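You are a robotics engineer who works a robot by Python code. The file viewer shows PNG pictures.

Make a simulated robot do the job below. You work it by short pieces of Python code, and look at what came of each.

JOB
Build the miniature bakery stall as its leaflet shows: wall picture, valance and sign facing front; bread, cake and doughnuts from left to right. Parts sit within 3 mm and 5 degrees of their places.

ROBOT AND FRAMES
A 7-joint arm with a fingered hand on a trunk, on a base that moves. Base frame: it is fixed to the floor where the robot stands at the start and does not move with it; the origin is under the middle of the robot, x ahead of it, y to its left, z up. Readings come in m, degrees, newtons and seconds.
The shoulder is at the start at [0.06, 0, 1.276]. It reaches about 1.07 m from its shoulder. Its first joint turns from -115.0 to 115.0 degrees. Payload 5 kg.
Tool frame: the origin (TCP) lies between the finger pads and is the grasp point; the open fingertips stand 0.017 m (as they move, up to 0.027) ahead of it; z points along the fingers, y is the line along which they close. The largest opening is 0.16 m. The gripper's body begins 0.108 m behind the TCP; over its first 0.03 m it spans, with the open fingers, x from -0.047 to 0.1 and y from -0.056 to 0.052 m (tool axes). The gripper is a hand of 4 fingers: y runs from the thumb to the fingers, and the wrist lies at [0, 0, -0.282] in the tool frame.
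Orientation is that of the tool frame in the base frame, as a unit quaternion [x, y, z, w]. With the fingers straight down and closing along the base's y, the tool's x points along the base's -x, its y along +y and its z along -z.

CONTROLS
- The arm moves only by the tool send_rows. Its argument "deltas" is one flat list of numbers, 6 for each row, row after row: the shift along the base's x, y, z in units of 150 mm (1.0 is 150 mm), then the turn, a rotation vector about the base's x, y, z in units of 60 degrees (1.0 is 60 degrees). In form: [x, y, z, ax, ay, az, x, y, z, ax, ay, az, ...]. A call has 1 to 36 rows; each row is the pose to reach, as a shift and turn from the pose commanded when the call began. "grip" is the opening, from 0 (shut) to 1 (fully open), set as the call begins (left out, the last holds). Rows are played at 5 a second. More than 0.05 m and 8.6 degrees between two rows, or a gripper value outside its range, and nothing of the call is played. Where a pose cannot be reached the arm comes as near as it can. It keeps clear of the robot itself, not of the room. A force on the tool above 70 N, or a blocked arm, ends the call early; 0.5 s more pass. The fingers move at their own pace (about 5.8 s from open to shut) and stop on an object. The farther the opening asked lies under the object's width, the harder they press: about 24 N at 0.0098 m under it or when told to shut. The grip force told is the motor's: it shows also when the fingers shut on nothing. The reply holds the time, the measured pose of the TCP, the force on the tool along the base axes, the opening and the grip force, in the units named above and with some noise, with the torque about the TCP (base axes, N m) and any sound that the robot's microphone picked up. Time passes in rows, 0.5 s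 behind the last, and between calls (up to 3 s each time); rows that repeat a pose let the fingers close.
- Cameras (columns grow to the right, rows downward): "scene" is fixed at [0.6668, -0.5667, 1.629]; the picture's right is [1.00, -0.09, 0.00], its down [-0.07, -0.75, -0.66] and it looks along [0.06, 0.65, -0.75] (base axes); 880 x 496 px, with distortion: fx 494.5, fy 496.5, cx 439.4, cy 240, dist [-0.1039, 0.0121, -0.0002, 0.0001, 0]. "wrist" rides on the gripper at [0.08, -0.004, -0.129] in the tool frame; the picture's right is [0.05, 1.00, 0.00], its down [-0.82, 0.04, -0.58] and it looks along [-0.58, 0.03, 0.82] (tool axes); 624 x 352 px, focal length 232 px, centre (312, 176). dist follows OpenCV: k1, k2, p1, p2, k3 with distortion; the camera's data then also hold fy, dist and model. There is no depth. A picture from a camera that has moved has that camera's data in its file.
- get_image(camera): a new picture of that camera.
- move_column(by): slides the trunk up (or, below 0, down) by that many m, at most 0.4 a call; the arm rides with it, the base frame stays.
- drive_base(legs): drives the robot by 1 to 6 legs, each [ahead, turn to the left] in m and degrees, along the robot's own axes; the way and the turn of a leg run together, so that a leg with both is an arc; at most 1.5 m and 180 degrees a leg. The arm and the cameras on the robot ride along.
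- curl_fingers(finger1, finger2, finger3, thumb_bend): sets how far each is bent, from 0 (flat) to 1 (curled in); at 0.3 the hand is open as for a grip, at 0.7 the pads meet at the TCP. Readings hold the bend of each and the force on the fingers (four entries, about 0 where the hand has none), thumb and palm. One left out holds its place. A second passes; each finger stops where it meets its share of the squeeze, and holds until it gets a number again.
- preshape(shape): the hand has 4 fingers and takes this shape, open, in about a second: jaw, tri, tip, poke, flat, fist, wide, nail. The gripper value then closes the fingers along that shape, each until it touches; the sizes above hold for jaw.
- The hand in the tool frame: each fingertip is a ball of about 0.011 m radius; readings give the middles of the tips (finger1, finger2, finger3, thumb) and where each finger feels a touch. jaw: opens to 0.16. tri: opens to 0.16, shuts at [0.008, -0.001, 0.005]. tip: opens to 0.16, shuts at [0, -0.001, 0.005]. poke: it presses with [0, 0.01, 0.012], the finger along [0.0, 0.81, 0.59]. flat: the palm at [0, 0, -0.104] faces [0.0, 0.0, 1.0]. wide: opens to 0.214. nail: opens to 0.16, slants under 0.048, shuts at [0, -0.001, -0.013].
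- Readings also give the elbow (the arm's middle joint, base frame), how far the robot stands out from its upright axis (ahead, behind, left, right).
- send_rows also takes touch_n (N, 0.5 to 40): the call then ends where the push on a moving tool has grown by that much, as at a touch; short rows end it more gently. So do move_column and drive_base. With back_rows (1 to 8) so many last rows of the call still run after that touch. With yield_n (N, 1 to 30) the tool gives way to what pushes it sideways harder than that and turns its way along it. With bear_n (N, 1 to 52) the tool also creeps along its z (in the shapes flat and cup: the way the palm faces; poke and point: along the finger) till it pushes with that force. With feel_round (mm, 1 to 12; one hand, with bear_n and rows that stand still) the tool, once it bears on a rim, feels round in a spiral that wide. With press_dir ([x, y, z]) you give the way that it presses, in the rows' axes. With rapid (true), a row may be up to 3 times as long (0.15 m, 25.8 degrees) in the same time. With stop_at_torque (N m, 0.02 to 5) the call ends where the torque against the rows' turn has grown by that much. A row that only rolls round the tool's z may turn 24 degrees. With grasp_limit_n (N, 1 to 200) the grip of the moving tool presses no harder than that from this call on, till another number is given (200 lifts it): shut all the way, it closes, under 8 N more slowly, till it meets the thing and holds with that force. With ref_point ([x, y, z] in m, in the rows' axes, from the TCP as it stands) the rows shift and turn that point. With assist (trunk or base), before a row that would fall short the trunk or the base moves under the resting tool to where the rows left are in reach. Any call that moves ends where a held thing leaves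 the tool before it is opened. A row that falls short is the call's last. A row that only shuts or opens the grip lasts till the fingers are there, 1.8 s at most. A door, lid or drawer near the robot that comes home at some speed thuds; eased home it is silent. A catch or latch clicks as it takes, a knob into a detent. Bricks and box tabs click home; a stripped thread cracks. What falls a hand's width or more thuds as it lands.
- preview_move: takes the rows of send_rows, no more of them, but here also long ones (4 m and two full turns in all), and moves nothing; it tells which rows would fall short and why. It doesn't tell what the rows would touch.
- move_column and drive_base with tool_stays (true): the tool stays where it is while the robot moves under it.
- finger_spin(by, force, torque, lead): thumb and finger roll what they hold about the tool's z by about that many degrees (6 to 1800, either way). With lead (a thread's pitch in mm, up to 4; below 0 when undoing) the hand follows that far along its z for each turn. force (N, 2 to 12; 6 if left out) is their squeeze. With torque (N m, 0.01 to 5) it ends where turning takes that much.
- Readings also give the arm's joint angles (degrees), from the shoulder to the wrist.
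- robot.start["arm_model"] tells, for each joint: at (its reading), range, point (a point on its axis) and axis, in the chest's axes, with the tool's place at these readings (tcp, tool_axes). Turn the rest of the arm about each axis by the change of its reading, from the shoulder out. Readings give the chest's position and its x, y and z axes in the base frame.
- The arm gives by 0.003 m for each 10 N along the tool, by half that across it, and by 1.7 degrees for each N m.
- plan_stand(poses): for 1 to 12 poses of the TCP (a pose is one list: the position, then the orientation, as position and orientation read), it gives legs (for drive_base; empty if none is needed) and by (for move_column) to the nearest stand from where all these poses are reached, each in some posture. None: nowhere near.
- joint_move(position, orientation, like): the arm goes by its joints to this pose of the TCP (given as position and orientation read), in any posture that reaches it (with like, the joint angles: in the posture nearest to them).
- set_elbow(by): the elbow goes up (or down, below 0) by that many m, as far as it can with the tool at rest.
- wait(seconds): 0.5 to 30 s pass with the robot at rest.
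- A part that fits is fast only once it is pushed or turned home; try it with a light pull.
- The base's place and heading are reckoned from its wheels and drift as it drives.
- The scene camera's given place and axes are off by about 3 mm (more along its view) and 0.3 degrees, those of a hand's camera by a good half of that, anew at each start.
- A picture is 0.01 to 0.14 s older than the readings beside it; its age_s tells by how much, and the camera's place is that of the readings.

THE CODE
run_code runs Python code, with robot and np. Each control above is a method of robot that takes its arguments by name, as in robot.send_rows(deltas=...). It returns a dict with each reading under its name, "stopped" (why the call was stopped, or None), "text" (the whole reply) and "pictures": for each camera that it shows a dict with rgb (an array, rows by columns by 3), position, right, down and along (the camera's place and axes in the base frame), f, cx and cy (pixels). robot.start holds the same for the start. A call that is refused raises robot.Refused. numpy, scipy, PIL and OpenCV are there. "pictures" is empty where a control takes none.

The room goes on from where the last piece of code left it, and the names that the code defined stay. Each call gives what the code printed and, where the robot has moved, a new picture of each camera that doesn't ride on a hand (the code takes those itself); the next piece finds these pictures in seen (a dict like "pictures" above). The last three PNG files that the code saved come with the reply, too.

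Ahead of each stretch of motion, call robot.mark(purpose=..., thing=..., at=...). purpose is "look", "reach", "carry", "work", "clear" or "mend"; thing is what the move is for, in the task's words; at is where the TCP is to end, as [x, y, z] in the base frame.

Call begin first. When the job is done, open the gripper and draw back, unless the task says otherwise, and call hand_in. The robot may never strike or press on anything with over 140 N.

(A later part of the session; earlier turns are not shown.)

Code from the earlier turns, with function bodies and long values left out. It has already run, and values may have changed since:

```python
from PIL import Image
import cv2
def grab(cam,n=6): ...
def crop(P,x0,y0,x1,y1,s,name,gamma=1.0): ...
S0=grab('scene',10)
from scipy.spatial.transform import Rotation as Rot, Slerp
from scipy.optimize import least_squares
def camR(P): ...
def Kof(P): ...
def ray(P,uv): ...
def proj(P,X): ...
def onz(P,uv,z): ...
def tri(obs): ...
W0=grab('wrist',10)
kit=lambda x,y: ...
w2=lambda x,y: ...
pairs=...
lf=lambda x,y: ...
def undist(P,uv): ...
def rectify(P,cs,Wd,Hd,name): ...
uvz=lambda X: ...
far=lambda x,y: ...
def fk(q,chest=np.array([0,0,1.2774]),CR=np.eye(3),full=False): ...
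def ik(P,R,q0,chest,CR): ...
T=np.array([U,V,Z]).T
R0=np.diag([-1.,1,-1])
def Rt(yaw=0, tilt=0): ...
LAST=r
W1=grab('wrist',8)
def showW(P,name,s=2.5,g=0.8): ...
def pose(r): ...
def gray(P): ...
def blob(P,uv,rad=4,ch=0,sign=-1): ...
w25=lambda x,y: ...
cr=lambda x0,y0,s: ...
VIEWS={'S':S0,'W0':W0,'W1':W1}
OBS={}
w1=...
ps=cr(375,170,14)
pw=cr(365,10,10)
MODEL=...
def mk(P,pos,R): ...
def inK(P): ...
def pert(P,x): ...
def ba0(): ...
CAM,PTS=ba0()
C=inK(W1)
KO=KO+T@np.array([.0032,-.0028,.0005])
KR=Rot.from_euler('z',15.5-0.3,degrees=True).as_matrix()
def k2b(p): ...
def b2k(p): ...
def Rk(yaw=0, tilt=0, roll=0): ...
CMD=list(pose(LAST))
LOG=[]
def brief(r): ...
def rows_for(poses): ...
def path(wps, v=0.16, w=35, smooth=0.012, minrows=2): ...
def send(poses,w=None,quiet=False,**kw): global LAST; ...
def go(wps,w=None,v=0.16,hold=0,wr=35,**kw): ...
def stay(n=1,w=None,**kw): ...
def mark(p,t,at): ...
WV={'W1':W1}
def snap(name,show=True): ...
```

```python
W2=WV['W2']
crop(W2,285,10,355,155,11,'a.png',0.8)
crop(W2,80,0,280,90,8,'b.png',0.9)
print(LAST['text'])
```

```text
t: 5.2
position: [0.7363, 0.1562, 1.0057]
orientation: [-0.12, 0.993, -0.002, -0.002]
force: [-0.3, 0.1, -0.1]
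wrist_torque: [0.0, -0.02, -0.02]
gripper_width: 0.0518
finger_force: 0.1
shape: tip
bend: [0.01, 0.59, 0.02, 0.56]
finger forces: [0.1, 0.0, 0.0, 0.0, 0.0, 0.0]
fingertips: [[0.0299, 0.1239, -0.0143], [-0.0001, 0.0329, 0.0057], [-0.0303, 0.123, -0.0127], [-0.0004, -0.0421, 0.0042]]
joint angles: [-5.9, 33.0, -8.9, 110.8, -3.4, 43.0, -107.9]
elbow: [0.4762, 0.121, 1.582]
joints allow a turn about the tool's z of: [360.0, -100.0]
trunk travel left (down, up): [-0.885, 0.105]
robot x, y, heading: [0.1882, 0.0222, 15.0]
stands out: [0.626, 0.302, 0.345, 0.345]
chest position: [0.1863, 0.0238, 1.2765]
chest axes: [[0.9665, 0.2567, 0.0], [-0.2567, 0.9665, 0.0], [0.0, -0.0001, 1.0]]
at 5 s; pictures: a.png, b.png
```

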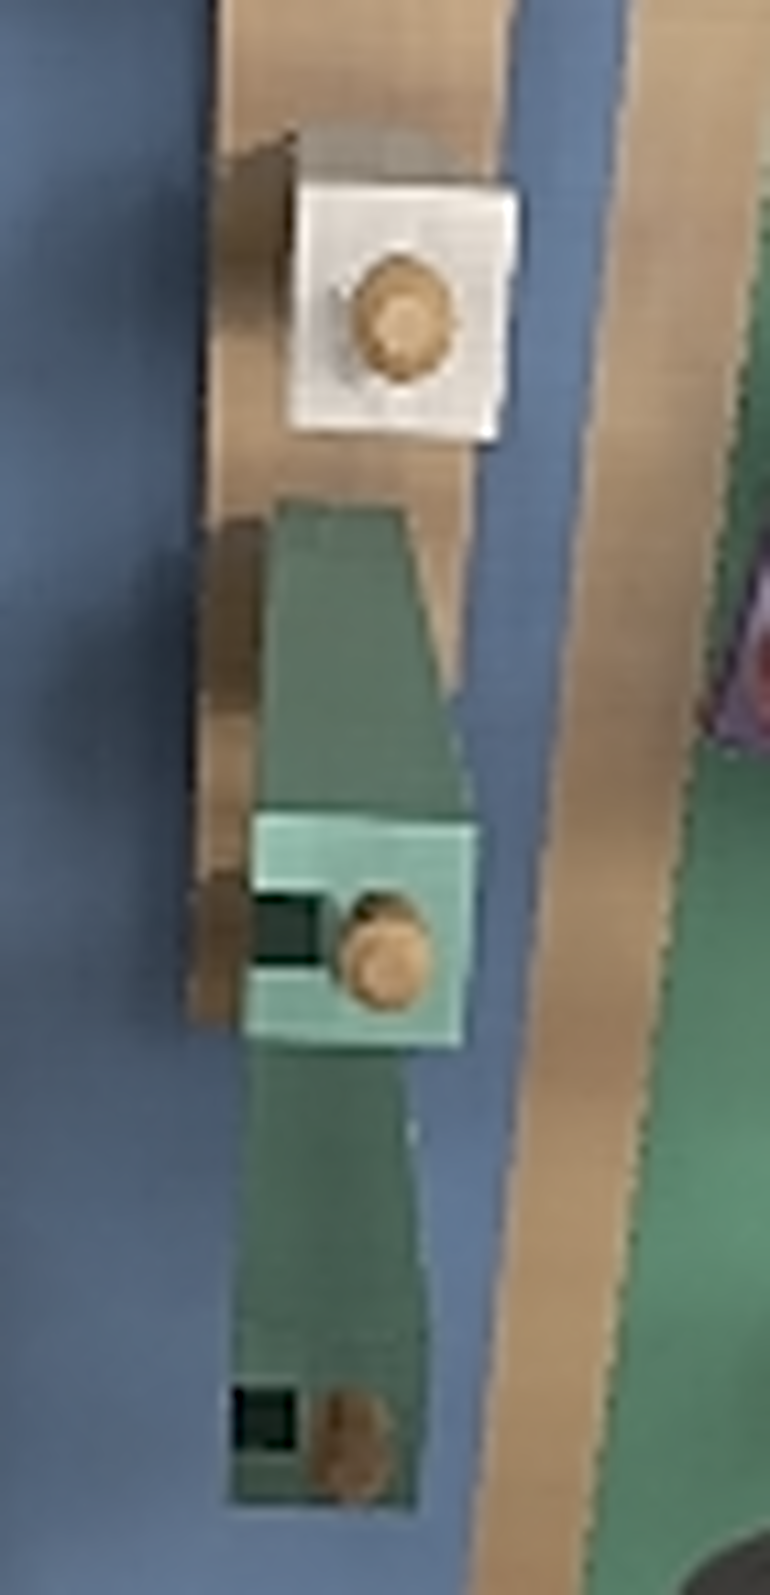

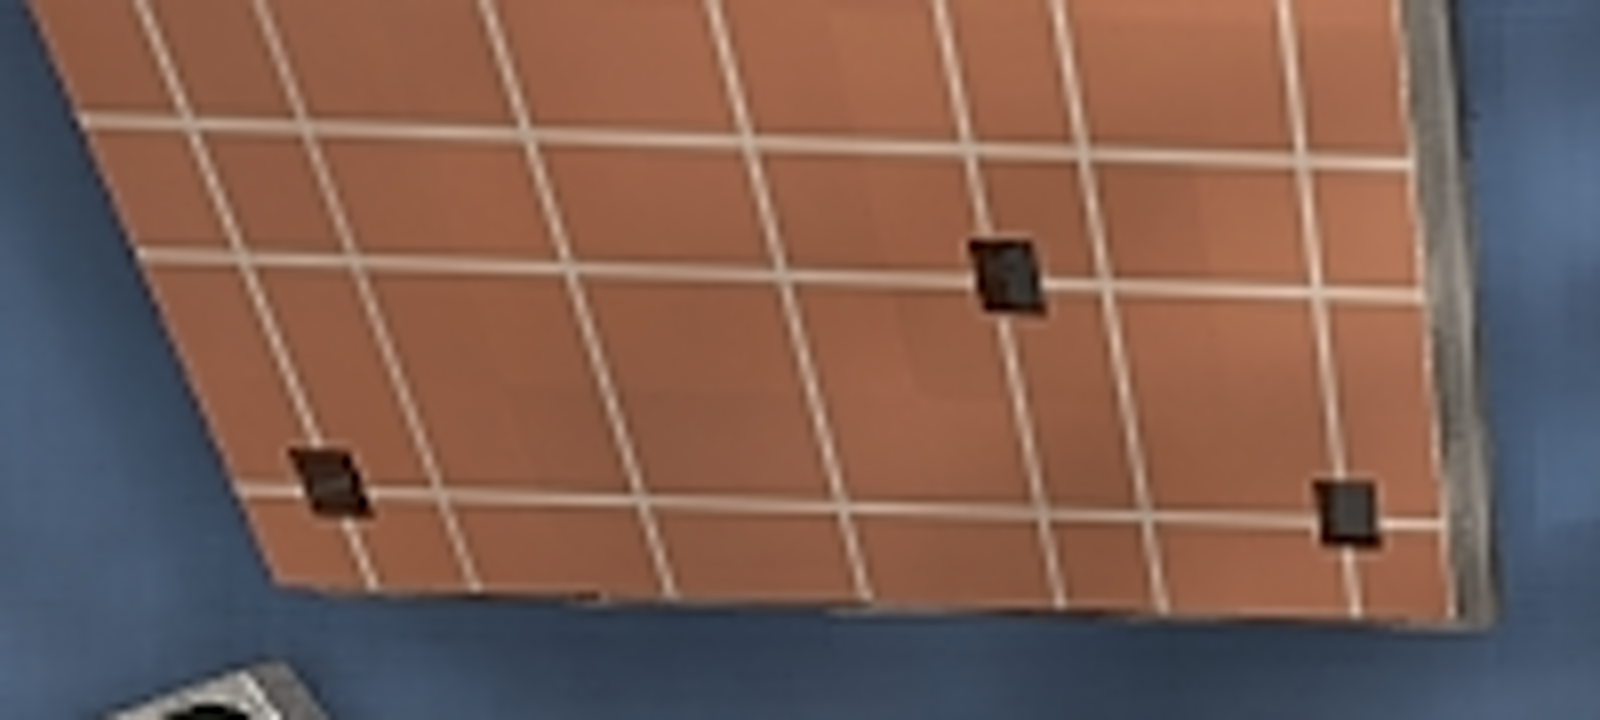

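```python
def samp(img,uv): 
    uv=np.asarray(uv,np.float32);sh=uv.shape[:-1];f=uv.reshape(-1,2)
    from scipy.ndimage import map_coordinates
    if img.ndim==2: return map_coordinates(img,[f[:,1],f[:,0]],order=1,mode='nearest').reshape(sh)
    return np.stack([map_coordinates(img[...,c],[f[:,1],f[:,0]],order=1,mode='nearest') for c in range(3)],-1).reshape(sh+(3,))
c=cr(225,0,10)
print([onz(CAM['W1'],c(x,y),0)[1]*1000 for x,y in [(217,498),(324,503),(523,514),(724,524),(927,536),(1026,542),(1225,552)]])
print([onz(CAM['W1'],c(x,y),0)[0]*1000 for x,y in [(727,294),(724,524),(724,641),(722,845)]])
print([onz(CAM['W1'],c(x,y),0)*1000 for x,y in [(60,8),(170,905),(1272,960),(1392,78)]])
```

```text
[np.float64(-72.12229610826705), np.float64(-57.04846741402594), np.float64(-28.925121011794026), np.float64(-0.36944239747158447), np.float64(28.625824729305368), np.float64(42.82860096124605), np.float64(71.46610936891996)]
[np.float64(-28.48169141942939), np.float64(-0.7008762697392479), np.float64(14.533950731360413), np.float64(43.141229602734484)]
[array([-55.4596, -85.7149,   0.    ]), array([ 56.0497, -85.9319,   0.    ]), array([56.5179, 86.6027,  0.    ]), array([-56.2634,  85.7507,   0.    ])]
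at 5 s; pictures: none, as the robot has not moved
```

```python
LV=np.array([-72.1,-57.05,-28.9,-0.35,28.6,42.85,71.5]);LU=np.array([-28.5,-0.6,14.5,43.1])
def inKmm(P): return mk(P,b2k(P['position']),camR(P)@KR)
HOLES={k:v*1000 for k,v in MODEL.items()}
def orange(c): return (c[...,0]>1.25*c[...,1])&(c[...,0]<2.0*c[...,1])&(c[...,1]>1.1*c[...,2])&(c[...,0]>45)
def lineobs(C,srch=4.):
    out=[];Hh=np.array(list(HOLES.values()));img=C['fl'];H_,W_=img.shape[:2]
    offs=np.arange(-srch-3,srch+3.01,.1)
    for ax,Ls,other,ext in((1,LV,LU,54),(0,LU,LV,84)):
        for i,l in enumerate(Ls):
            for s in np.arange(-ext,ext+.1,1.5):
                if np.min(abs(other-s))<3: continue
                X=np.zeros(3);X[ax]=l;X[1-ax]=s
                if np.min(np.max(abs(Hh-X),1))<7.5: continue
                if (X-C['position'])@C['along']<30: continue
                Xs=np.tile(X,(len(offs),1));Xs[:,ax]+=offs;uv=proj(C,Xs)
                if uv.min()<1 or uv[:,0].max()>W_-2 or uv[:,1].max()>H_-2: continue
                col=samp(img,uv);g=col@[.3,.59,.11]
                j=30+np.argmax(g[30:-30]);a,b=col[j-28],col[j+28]
                if not(orange(a) and orange(b)): continue
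                bg=(g[j-28]+g[j+28])/2
                if g[j]<1.2*bg or abs(g[j-28]-g[j+28])>.15*bg: continue
                wt=np.clip(g[j-22:j+23]-(bg+.2*(g[j]-bg)),0,None)
                out.append((ax,i,*(wt@uv[j-22:j+23]/wt.sum())))
    return np.array(out).reshape(-1,4)
def lres(C,L,lu=None,lv=None):
    lu=LU if lu is None else lu;lv=LV if lv is None else lv
    if len(L)==0: return np.zeros(0)
    X=onz(C,L[:,2:],0);ax=L[:,0].astype(int);i=L[:,1].astype(int)
    return X[np.arange(len(L)),ax]-np.r_[lu,lv][i+4*ax]
def pertm(C,x): return pert(C,np.r_[x[:3],np.radians(x[3:6])])
def track(P,C0=None,sig=(3,3,3,.4,.4,.4),verbose=True):
    C0=C0 or inKmm(P);C=C0
    for srch in(4,1.5):
        L=lineobs(C,srch)
        s=least_squares(lambda x:np.r_[lres(pertm(C0,x),L)/.3,x/np.array(sig)],np.zeros(6),loss='soft_l1')
        C=pertm(C0,s.x)
    e=lres(C,L);P['L']=L[abs(e)<.7];P['C']=C
    if verbose and len(L):
        X=onz(C,L[:,2:],0);print('n',len(L),'rms',e.std().round(3),'dcam',s.x.round(2),'rep-true at plate',(onz(C0,L[:,2:],0)-X).mean(0).round(2))
    return C
track(W1);track(W2)
for P in(W1,W2):
    e=lres(P['C'],P['L']);idx=(P['L'][:,1]+4*P['L'][:,0]).astype(int)
    print([round(e[idx==i].mean(),2) if (idx==i).any() else None for i in range(11)])
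    for k,X in HOLES.items():
        uv=proj(P['C'],X)
        if uv.min()>8: print(k,(onz(P['C'],blob(P,uv,7),0)-X).round(2),end=' ')
    print()
c=cr(285,10,11)
CS=mk(S0,CAM['S']['position']*1000,camR(CAM['S']))
for nm,a,b in [('2FR',(300,184),(712,673)),('2BR',(289,430),(674,797)),('3FR',(254,815),(585,998)),('3FL',(479,825),(712,1002)),('3BR',(244,1037),(550,1116)),('4BR',(226,1503),(450,1388))]:
    print(nm,*tri([(W2['C'],c(*a)),(W1['C'],pw(*b))]))
```

```text
n 675 rms 0.276 dcam [ 0.63 -1.74  0.37  0.26  0.1   0.02] rep-true at plate [0.02 0.03 0.  ]
n 460 rms 0.169 dcam [ 1.8  -4.51  3.77  0.86  0.2   0.08] rep-true at plate [-1.13  0.68  0.  ]
[np.float64(-0.23), np.float64(0.31), np.float64(-0.01), np.float64(-0.1), np.float64(0.04), np.float64(-0.13), np.float64(0.18), np.float64(0.08), np.float64(-0.36), np.float64(0.22), np.float64(-0.05)]
FL [-0.18  0.13  0.  ] BL [-0.02 -0.01  0.  ] FR [-0.18 -0.24  0.  ] BR [-0.11 -0.18  0.  ] cL [-0.14  0.1   0.  ] cR [-0.05 -0.03  0.  ] sack [ 0.07 -0.16  0.  ] 
[None, np.float64(0.11), np.float64(-0.07), np.float64(-0.04), np.float64(0.12), np.float64(-0.16), np.float64(0.08), np.float64(-0.05), np.float64(-0.51), np.float64(0.17), np.float64(0.11)]
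BL [0.07 0.12 0.  ] BR [-0.11 -0.11  0.  ] sack [-0.25 -0.08  0.  ] 
2FR [ -1.4697 143.5987 128.3248] [array([ 0. , -0.2]), array([-0.1,  0.1])]
2BR [ 10.3163 143.3198 129.481 ] [array([ 0.1, -0.4]), array([-0.1,  0.2])]
3FR [ 31.8096 141.6872 128.1254] [array([ 0.1, -0.4]), array([-0.1,  0.3])]
3FL [ 32.0711 155.9953 127.2649] [array([ 0.2, -0.7]), array([-0.2,  0.4])]
3BR [ 44.9088 141.3123 129.76  ] [array([ 0.1, -1. ]), array([-0.2,  0.6])]
4BR [ 79.1909 140.4659 129.2678] [array([ 0. , -0.9]), array([-0.1,  0.6])]
at 5 s; pictures: none, as the robot has not moved
```

```python
def toolcam(P):
    p,R=pose(P['st']);return mk(P,R.T@(P['position']-p)*1000,camR(P)@R)
def sphere_outline(C,X,r,n=60):
    d=X-C['position'];D=np.linalg.norm(d);d=d/D;a=np.cross(d,[0,1,0.]);a/=np.linalg.norm(a);b=np.cross(d,a)
    t=np.linspace(0,2*np.pi,n);rr=r*np.sqrt(1-(r/D)**2)
    return X-d*r*r/D+rr*(np.outer(np.cos(t),a)+np.outer(np.sin(t),b))
def ov(C,box,s,name,polys=(),g=0.8,pts=()):
    x0,y0,x1,y1=[int(b) for b in box];x0=max(x0,0);y0=max(y0,0)
    a=cv2.resize(C['fl'][y0:y1,x0:x1],None,fx=s,fy=s,interpolation=cv2.INTER_CUBIC);a=np.ascontiguousarray((255*(np.clip(a,0,255)/255)**g).astype(np.uint8))
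    tf=lambda X:((proj(C,np.array(X,float).reshape(-1,3))-[x0,y0]+.5)*s-.5)
    cols=[(255,0,0),(0,255,255),(255,255,0),(255,0,255)]
    for i,pl in enumerate(polys):
        col=cols[0]
        if isinstance(pl,tuple): pl,ci=pl;col=cols[ci]
        cv2.polylines(a,[np.round(tf(pl)*16).astype(np.int32)],False,col,1,cv2.LINE_AA,4)
    for X in pts: cv2.drawMarker(a,tuple(int(round(v)) for v in tf(X)[0]),(255,255,0),cv2.MARKER_CROSS,12,1)
    Image.fromarray(a).save(name);return cr(x0,y0,s)
Ct=toolcam(W2);tp=np.array(W2['st']['fingertips'])*1000
ov(Ct,(220,125,400,205),8,'a.png',[sphere_outline(Ct,tp[1],11),sphere_outline(Ct,tp[3],12.5)])
Cr=inKmm(W2)
for a in[(254,815),(479,825),(463,1045),(244,1037),(226,1503),(418,1511)]:print(onz(Cr,c(*a),126.5))
crop(W2,60,100,340,260,5,'b.png',0.9)
```

```text
[ 30.4075 143.5943 126.5   ]
[ 30.6057 157.6204 126.5   ]
[ 44.391  157.5028 126.5   ]
[ 44.2752 143.1753 126.5   ]
[ 78.4202 142.3618 126.5   ]
[ 78.667  156.3991 126.5   ]
at 5 s; pictures: a.png, b.png
```

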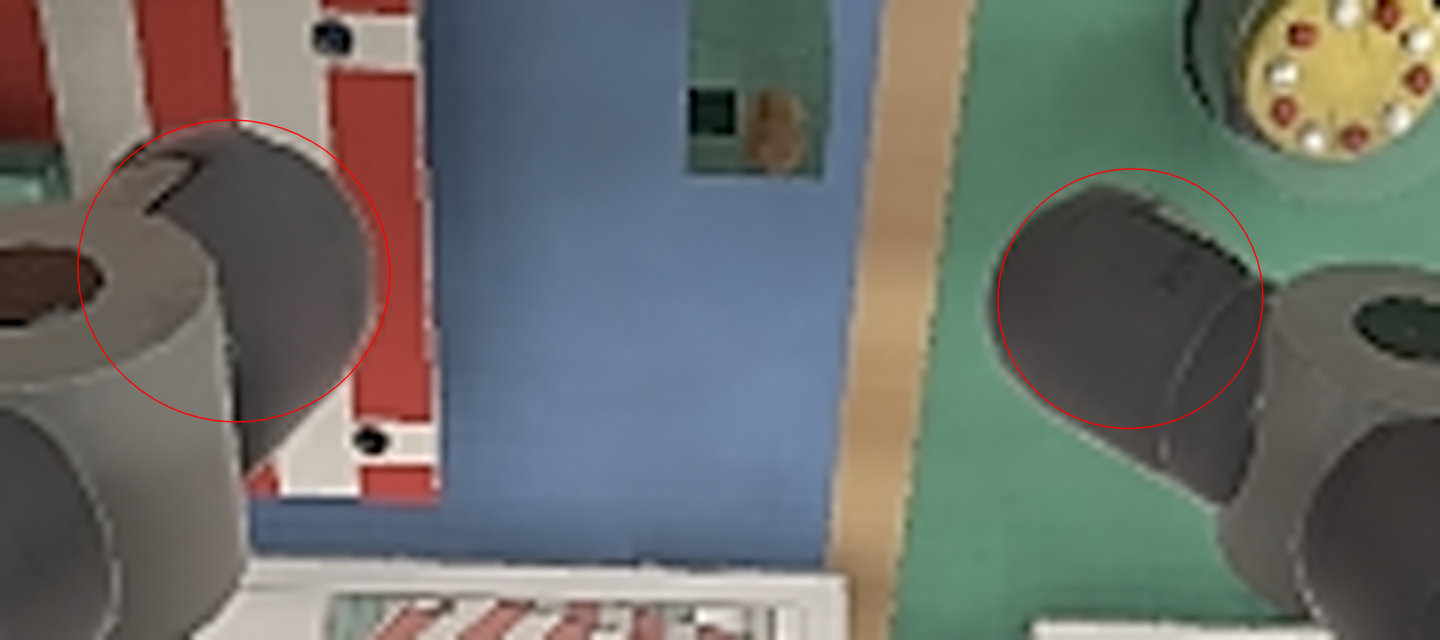

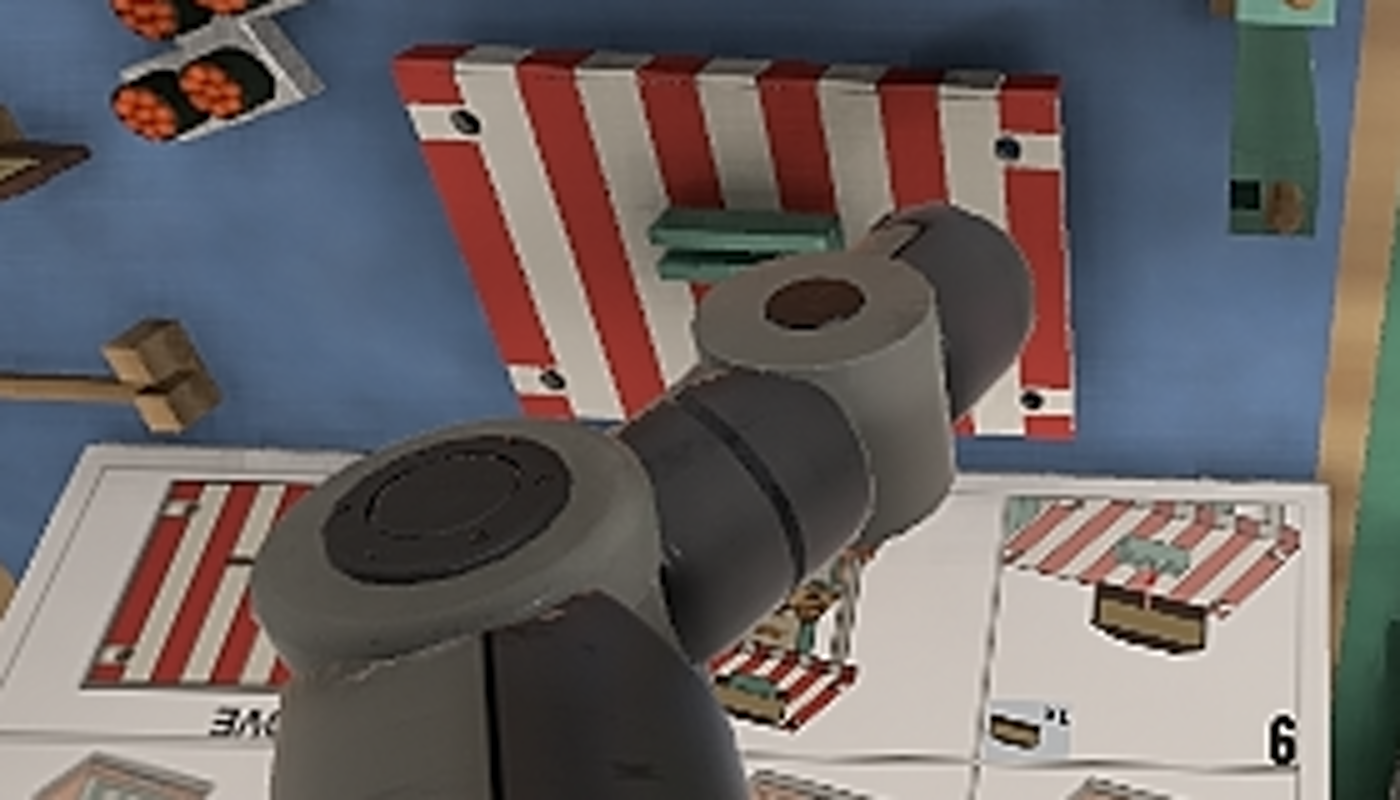

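```python
mark('reach','left green back post',(38.3,153.3,79))
go([((38.3,153.3,125),Rk(-0.7)),((38.3,153.3,79),None)],w=28,v=0.09)
W3=snap('W3')
Ct=toolcam(W3)
def onx(P,uv,x,ax=0):
    v=ray(P,uv);p=P['position'];return p+v*(x-p[ax])/v[ax]
for uv,x in [((375,503),17),((556,402),14),((990,414),11),((1120,533),13),((1372,436),43),((1376,350),41)]:print(onx(toolcam(W2),w25(*uv),x).round(0))
```

```text
t 7.3 K [ 38.3 151.3  79. ] cmd [ 38.3 153.3  79. ] drot [-0.18  0.37 -0.14] F [0.7 1.  0.5] Tq [-0.    0.03  0.  ] w 0.0282 ff 0.0 stop None
   tips [[-0.1, 24.2, 6.0], [-0.3, -26.9, 3.6]] fF [0.0, 0.0, 0.1, 0.1, 0.0, 0.0] q [-4.7, 40.3, -6.8, 116.1, 3.1, 28.2, -106.5] chz 1.2768 {"joints allow a turn about the tool's z of": [350.0, -110.0]}
W3 cam in tool [  80.5   -2.6 -127.9] in cmd [  79.7   -4.1 -128.4]
[ 17. -66. -59.]
[ 14. -49. -22.]
[ 11.  48. -15.]
[ 13.  58. -55.]
[ 43.  74. -68.]
[ 41. 103. -36.]
at 7 s; pictures: scene, w.png
```

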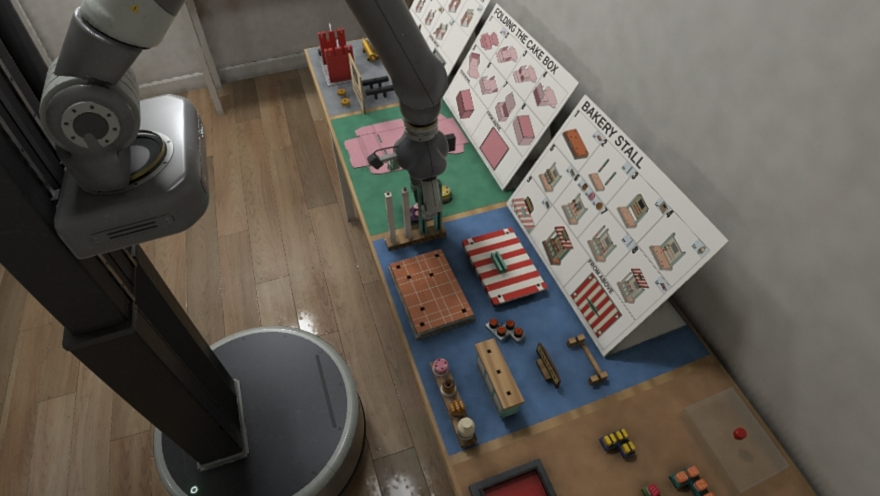

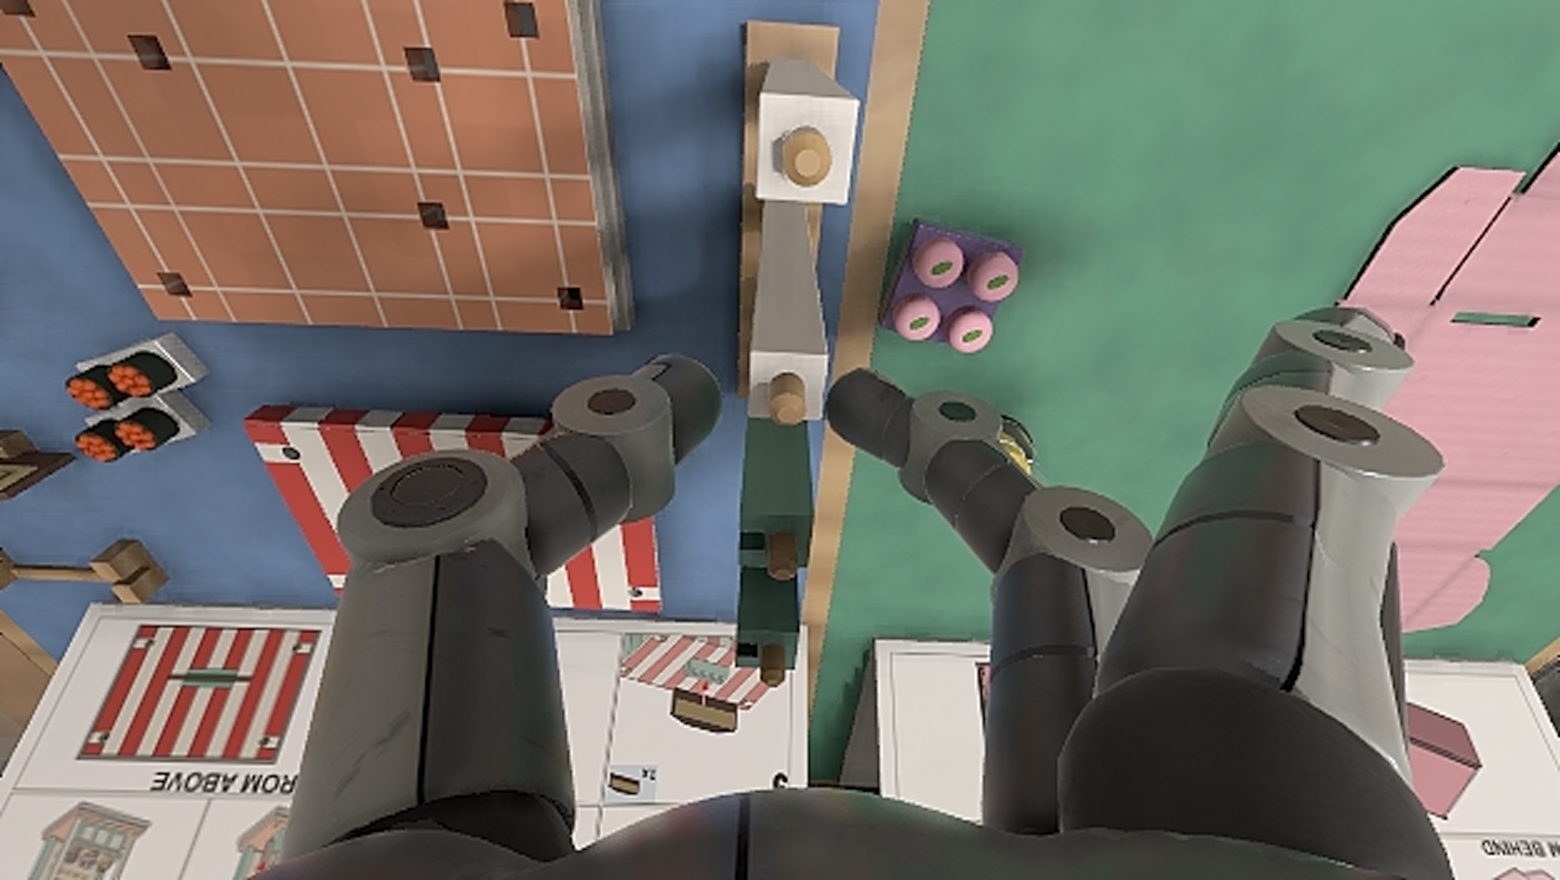

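```python
from scipy.sparse import lil_matrix
track(W3)
for v,P in WV.items():
    for k,X in HOLES.items():
        uv=proj(P['C'],X)
        if uv.min()>9 and (v,k) not in OBS: OBS[v,k]=blob(P,uv,7 if v=='W2' else 10)
OBS={k:v for k,v in OBS.items() if k[1] not in('t1','t2','t3','t4','rFL','rBL','rFR','rBR','leafBL','leafBR','matFR')}
def corner(P,uv,win=3):
    g=gray(P).astype(np.float32);p=np.array([[uv]],np.float32)
    q=cv2.cornerSubPix(g,p.copy(),(win,win),(-1,-1),(3,40,.001))[0,0]
    return q.astype(float) if np.linalg.norm(q-uv)<1.5 else np.array(uv)
for k,d in {'rFL':{'W1':(855,335),'W2':(654,324)},'rBL':{'W1':(841,433),'W2':(666,450),'W3':(637,593)},'rFR':{'W1':(648,321),'W2':(383,311),'W3':(291,453)},'rBR':{'W1':(652,423),'W2':(426,440)}}.items():
    for v,uv in d.items(): OBS[v,k]=blob(WV[v],w25(*uv),{'W1':3,'W2':3.6,'W3':4.5}[v])
for k,d in {'leafBL':{'W1':(946,471),'W2':(814,492),'W3':(807,625)},'leafBR':{'W2':(193,473),'W3':(92,603)},'leaf2BR':{'W1':(991,484),'W2':(873,506),'W3':(874,640)},'pinkA':{'W1':(1393,141),'W2':(1339,44),'W3':(1455,167)},'pinkB':{'W1':(1429,144),'W2':(1394,48),'W3':(1524,172)}}.items():
    for v,uv in d.items(): OBS[v,k]=corner(WV[v],w25(*uv))
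for k,a in[('rFL',(509,415)),('rBL',(688,363)),('rFR',(647,681)),('rBR',(841,625))]: OBS['S',k]=blob(S0,kit(*a),2.5)
OBS['S','leafBR']=corner(S0,kit(1173,982))
c=cr(285,10,11)
for nm,a,b,d in [('2FR',(300,184),(712,673),(752,351)),('2BR',(289,430),(674,797),(749,415)),('2FL',(519,190),None,(827,355)),('3FR',(254,815),(585,998),None),('3FL',(479,825),(712,1002),None),('3BR',(244,1037),(550,1116),(739,565)),('4BR',(226,1503),(450,1388),(736,665)),('1FR',None,(850,279),(761,92)),('1BR',None,(808,426),(757,199)),('1FL',None,(980,287),(858,99)),('1BL',None,(928,432),(847,204))]:
    if a:OBS['W2',nm]=np.array(c(*a))
    if b:OBS['W1',nm]=np.array(pw(*b))
    if d:OBS['W3',nm]=np.array(w25(*d))
S0['C']=CS;W0['C']=mk(W0,CAM['W0']['position']*1000,camR(CAM['W0']))
def ba1(views):
    global LU,LV
    vs=list(views);C={v:views[v]['C'] for v in vs}
    O={k:uv for k,uv in OBS.items() if k[0] in vs}
    ks=sorted({k for v,k in O if k not in HOLES and sum((w,k) in O for w in vs)>1})
    X0=np.array([tri([(C[v],O[v,k]) for v in vs if (v,k) in O])[0] for k in ks]);n=6*len(vs)
    per={v:[k for k in list(HOLES)+ks if (v,k) in O] for v in vs}
    def un(x): return {v:pertm(C[v],x[6*i:6*i+6]) for i,v in enumerate(vs)},{**HOLES,**dict(zip(ks,x[n+11:].reshape(-1,3)))},x[n:n+4],x[n+4:n+11]
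    def f(x):
        c,X,lu,lv=un(x);r=[]
        for v in vs:
            if per[v]: r.append(((proj(c[v],np.array([X[k] for k in per[v]]))-np.array([O[v,k] for k in per[v]]))/np.array([.12 if k in HOLES else .3 for k in per[v]])[:,None]).ravel())
            if 'L' in views[v]: r.append(lres(c[v],views[v]['L'],lu,lv)/.5)
        r.append(x[:n]/20);return np.concatenate(r)
    s=least_squares(f,np.r_[np.zeros(n),LU,LV,X0.ravel()],loss='soft_l1')
    c,X,LU,LV=un(s.x)
    for v in vs: views[v]['C']=c[v];print(v,{k:(proj(c[v],X[k])-O[v,k]).round(1).tolist() for k in per[v] if np.linalg.norm(proj(c[v],X[k])-O[v,k])>.5},lres(c[v],views[v]['L']).std() if 'L' in views[v] else '')
    return X
PT=ba1({'S':S0,'W0':W0,**WV});CS=S0['C']
print(LU,LV)
for k in PT:
    if k not in HOLES:print(k,PT[k].round(1))
HEp=np.array([80.,-4,-129]);HER=camR(toolcam(W1))
def cmp(P):
    C=P['C'];Cr=inKmm(P);Rtl=camR(C).T@HER;pt=C['position']-Rtl@HEp
    Rr=camR(Cr).T@HER;pr=Cr['position']-Rr@HEp
    pm,Rm=pose(P['st']);st=P['st'];pf,Rf=fk(st['joint angles'],np.array(st['chest position']),np.array(st['chest axes']).T)
    rv=lambda A:np.degrees(Rot.from_matrix(A@Rtl.T).as_rotvec()).round(2)
    print('vis',pt.round(1),'| cam',(pr-pt).round(1),rv(Rr),'| meas',(b2k(pm)-pt).round(1),rv(KR.T@Rm),'| cmd',(b2k(P['cmd'][0])-pt).round(1),rv(KR.T@P['cmd'][1]),'| fk',(b2k(pf)-pt).round(1),rv(KR.T@Rf))
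for P in WV.values():cmp(P)
```

```text
n 625 rms 0.203 dcam [ 0.5  -2.87  0.81  0.17  0.19  0.1 ] rep-true at plate [-0.09  2.28 -0.  ]
S {} 
W0 {} 
W1 {'pinkA': [-0.7, 0.1]} 0.1885630808501023
W2 {} 0.058785750153612176
W3 {'pinkA': [0.4, -0.3]} 0.026191299581589514
[-28.5943  -0.1774  14.6165  43.0381] [-71.9506 -57.1137 -28.6859  -0.2742  28.1714  43.0132  71.4011]
1BL [-22.8 156.6 127.6]
1BR [-23.1 144.8 127.9]
1FL [-34.7 156.8 127.1]
1FR [-34.9 145.1 126.1]
2BR [ 10.9 143.9 126.9]
2FL [ -0.9 155.9 127.8]
2FR [ -0.8 144.3 126.9]
3BR [ 45.6 142.1 127.6]
3FL [ 32.4 156.3 126.1]
3FR [ 32.3 142.3 126.3]
4BR [ 79.9 141.2 126.6]
c1 [  38.7 -186.3   39.9]
c2 [  37.7 -226.4   39.9]
c3 [  36.8 -266.5   39.9]
leaf2BR [264.4 217.3 -18. ]
leafBL [252.  173.7 -18.4]
leafBR [ 246.9 -246.7  -18.7]
pinkA [-11.  395.  -22.7]
pinkB [-10.5 416.5 -18.7]
rBL [207.2  78.4  -2.4]
rBR [203.3 -68.7  -2.1]
rFL [123.1  78.7  -2.2]
rFR [119.5 -65.1  -2. ]
vis [ 32.1  21.3 243.7] | cam [-1.1  1.4  0.3] [-0.32 -0.24 -0.02] | meas [-0.2  2.1  0.8] [-0.32 -0.24 -0.02] | cmd [-0.2  2.1  0.8] [-0.32 -0.24 -0.02] | fk [0.9 0.6 1.4] [-0.38 -0.29 -0.06]
vis [ 72.2 146.4 163.1] | cam [-2.   1.4  0.5] [-0.15 -0.27 -0.04] | meas [-0.3  1.6  0.6] [-0.22 -0.26 -0.1 ] | cmd [0.8 2.1 1.9] [-0.03 -0.52  0.02] | fk [0.7 0.9 1.6] [-0.2  -0.28 -0.05]
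vis [ 38.3 150.2  78.4] | cam [-0.3  2.5 -0.4] [-0.19 -0.27 -0.1 ] | meas [-0.   1.   0.6] [-0.29 -0.19 -0.01] | cmd [-0.   3.1  0.6] [-0.11 -0.56  0.13] | fk [1.3 0.6 1.7] [-0.3  -0.35 -0.04]
at 7 s; pictures: none, as the robot has not moved
```

```python
r=stay(1,w=0,grasp_limit_n=15)
P=snap('W4');track(P);cmp(P);print(r['text'])
```

```text
t 9.0 K [ 38.1 151.5  79. ] cmd [ 38.3 153.3  79. ] drot [-0.07  0.36 -0.14] F [-0.6  0.1  0. ] Tq [0.01 0.05 0.  ] w 0.012 ff 15.4 stop None
   tips [[0.5, 16.5, 5.1], [-0.6, -16.5, 3.2]] fF [0.0, 13.2, 0.0, 0.0, 12.8, 0.0] q [-4.7, 40.3, -6.8, 116.2, 3.2, 28.2, -106.5] chz 1.2767 {'mean force': [-0.33, -0.14, 0.04], 'touch': [None, [0.0, 0.0084, 0.0055], None, [0.0, -0.006, 0.0033]], "joints allow a turn about the tool's z of": [350.0, -110.0]}
W4 cam in tool [  80.5   -2.5 -127.8] in cmd [  79.8   -3.9 -128.3]
n 616 rms 0.025 dcam [ 0.95 -2.91  0.65  0.16  0.27  0.1 ] rep-true at plate [-0.21  2.24 -0.  ]
vis [ 38.2 150.6  78.2] | cam [-0.3  2.4 -0.3] [-0.16 -0.27 -0.1 ] | meas [-0.1  0.9  0.8] [-0.2  -0.2  -0.01] | cmd [0.1 2.7 0.8] [-0.13 -0.56  0.13] | fk [0.4 0.5 1.5] [-0.28 -0.25 -0.13]
t: 9.0
position: [0.7028, 0.1507, 0.921]
orientation: [-0.125, 0.992, -0.001, -0.003]
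force: [-0.6, -0.1, 0.0]
mean force: [-0.33, -0.14, 0.04]
wrist_torque: [0.0, 0.05, 0.0]
gripper_width: 0.012
finger_force: 15.4
shape: tip
bend: [0.15, 0.68, 0.13, 0.68]
finger forces: [0.0, 13.2, 0.0, 0.0, 12.8, 0.0]
fingertips: [[0.0295, 0.109, -0.0021], [0.0005, 0.0165, 0.0051], [-0.03, 0.1119, -0.0042], [-0.0006, -0.0165, 0.0032]]
touch: [-, [0.0, 0.0084, 0.0055], -, [0.0, -0.006, 0.0033]]
joint angles: [-4.7, 40.3, -6.8, 116.2, 3.2, 28.2, -106.5]
elbow: [0.508, 0.1282, 1.547]
joints allow a turn about the tool's z of: [350.0, -110.0]
trunk travel left (down, up): [-0.885, 0.105]
robot x, y, heading: [0.1882, 0.0222, 15.0]
stands out: [0.591, 0.302, 0.345, 0.345]
chest position: [0.1864, 0.024, 1.2767]
chest axes: [[0.9665, 0.2567, -0.0001], [-0.2567, 0.9665, -0.0001], [0.0001, 0.0001, 1.0]]
at 9 s; pictures: scene, w.png
```

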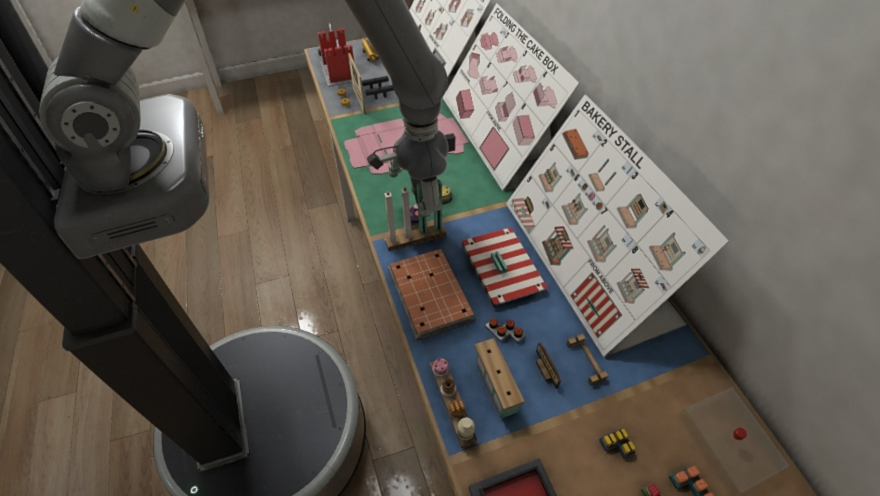

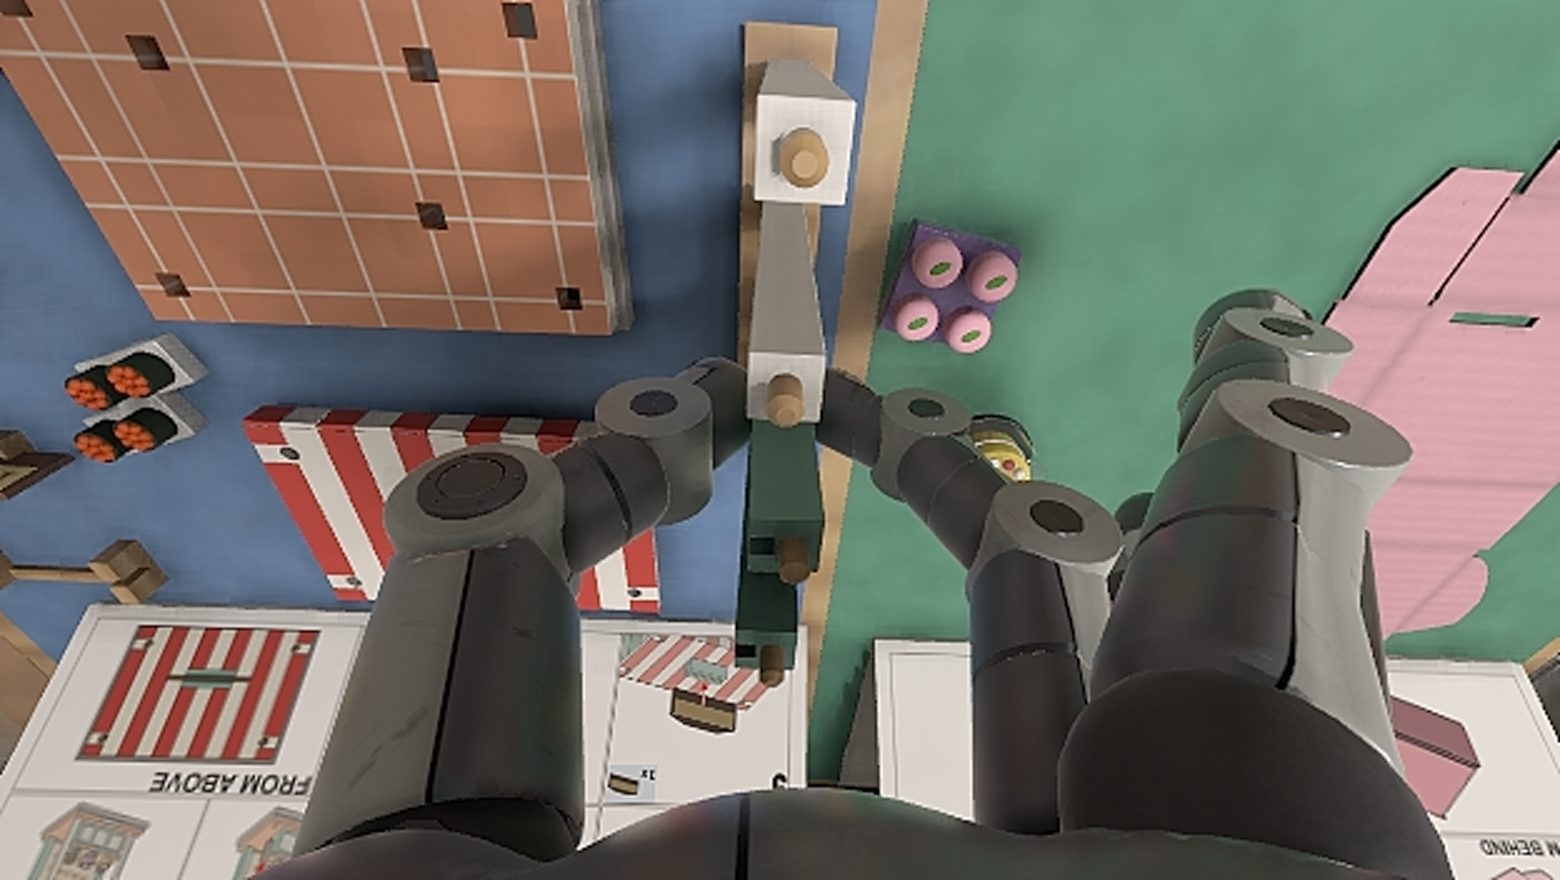

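```python
mark('carry','left green back post',(41.3,75.6,84))
go([((38.3,153.3,97),None,0.04),((38.5,151,112),None,0.08),((41.3,75.6,110),Rk(0),0.1),((41.3,75.6,104),None,0.05)])
P=snap('W5');track(P);cmp(P)
ov(mk(P['scene'],CS['position'],camR(CS)),(380,160,480,280),10,'s.png',g=0.7)
crop(P,270,60,360,245,8,'a.png',0.6)
```

```text
t 11.5 K [ 41.7  76.  104.3] cmd [ 41.3  75.6 104. ] drot [-0.31  0.27 -0.38] F [ 0.  -0.2 -0.2] Tq [-0.01  0.02  0.  ] w 0.012 ff 15.0 stop None
   tips [[0.5, 16.5, 5.1], [-0.6, -16.5, 3.2]] fF [0.1, 13.0, 0.0, 0.0, 13.1, 0.1] q [4.8, 37.8, -6.3, 114.9, -0.4, 32.3, -114.9] chz 1.2768 {'touch': [None, [-0.0005, 0.0077, 0.005], None, [-0.0005, -0.006, 0.004]], "joints allow a turn about the tool's z of": [360.0, -100.0]}
W5 cam in tool [  81.6   -3.8 -128.4] in cmd [  80.6   -2.1 -129.1]
n 607 rms 0.035 dcam [ 1.72 -2.79  0.09  0.27  0.28  0.03] rep-true at plate [-0.5   1.47 -0.  ]
vis [ 41.3  74.6 103.5] | cam [-1.1  2.1  0.3] [-0.27 -0.28 -0.03] | meas [0.3 1.4 0.8] [-0.45 -0.21 -0.09] | cmd [-0.   1.   0.5] [-0.14 -0.48  0.29] | fk [0.  0.5 1.3] [-0.31 -0.26 -0.11]
at 11 s; pictures: scene, w.png, s.png, a.png
```

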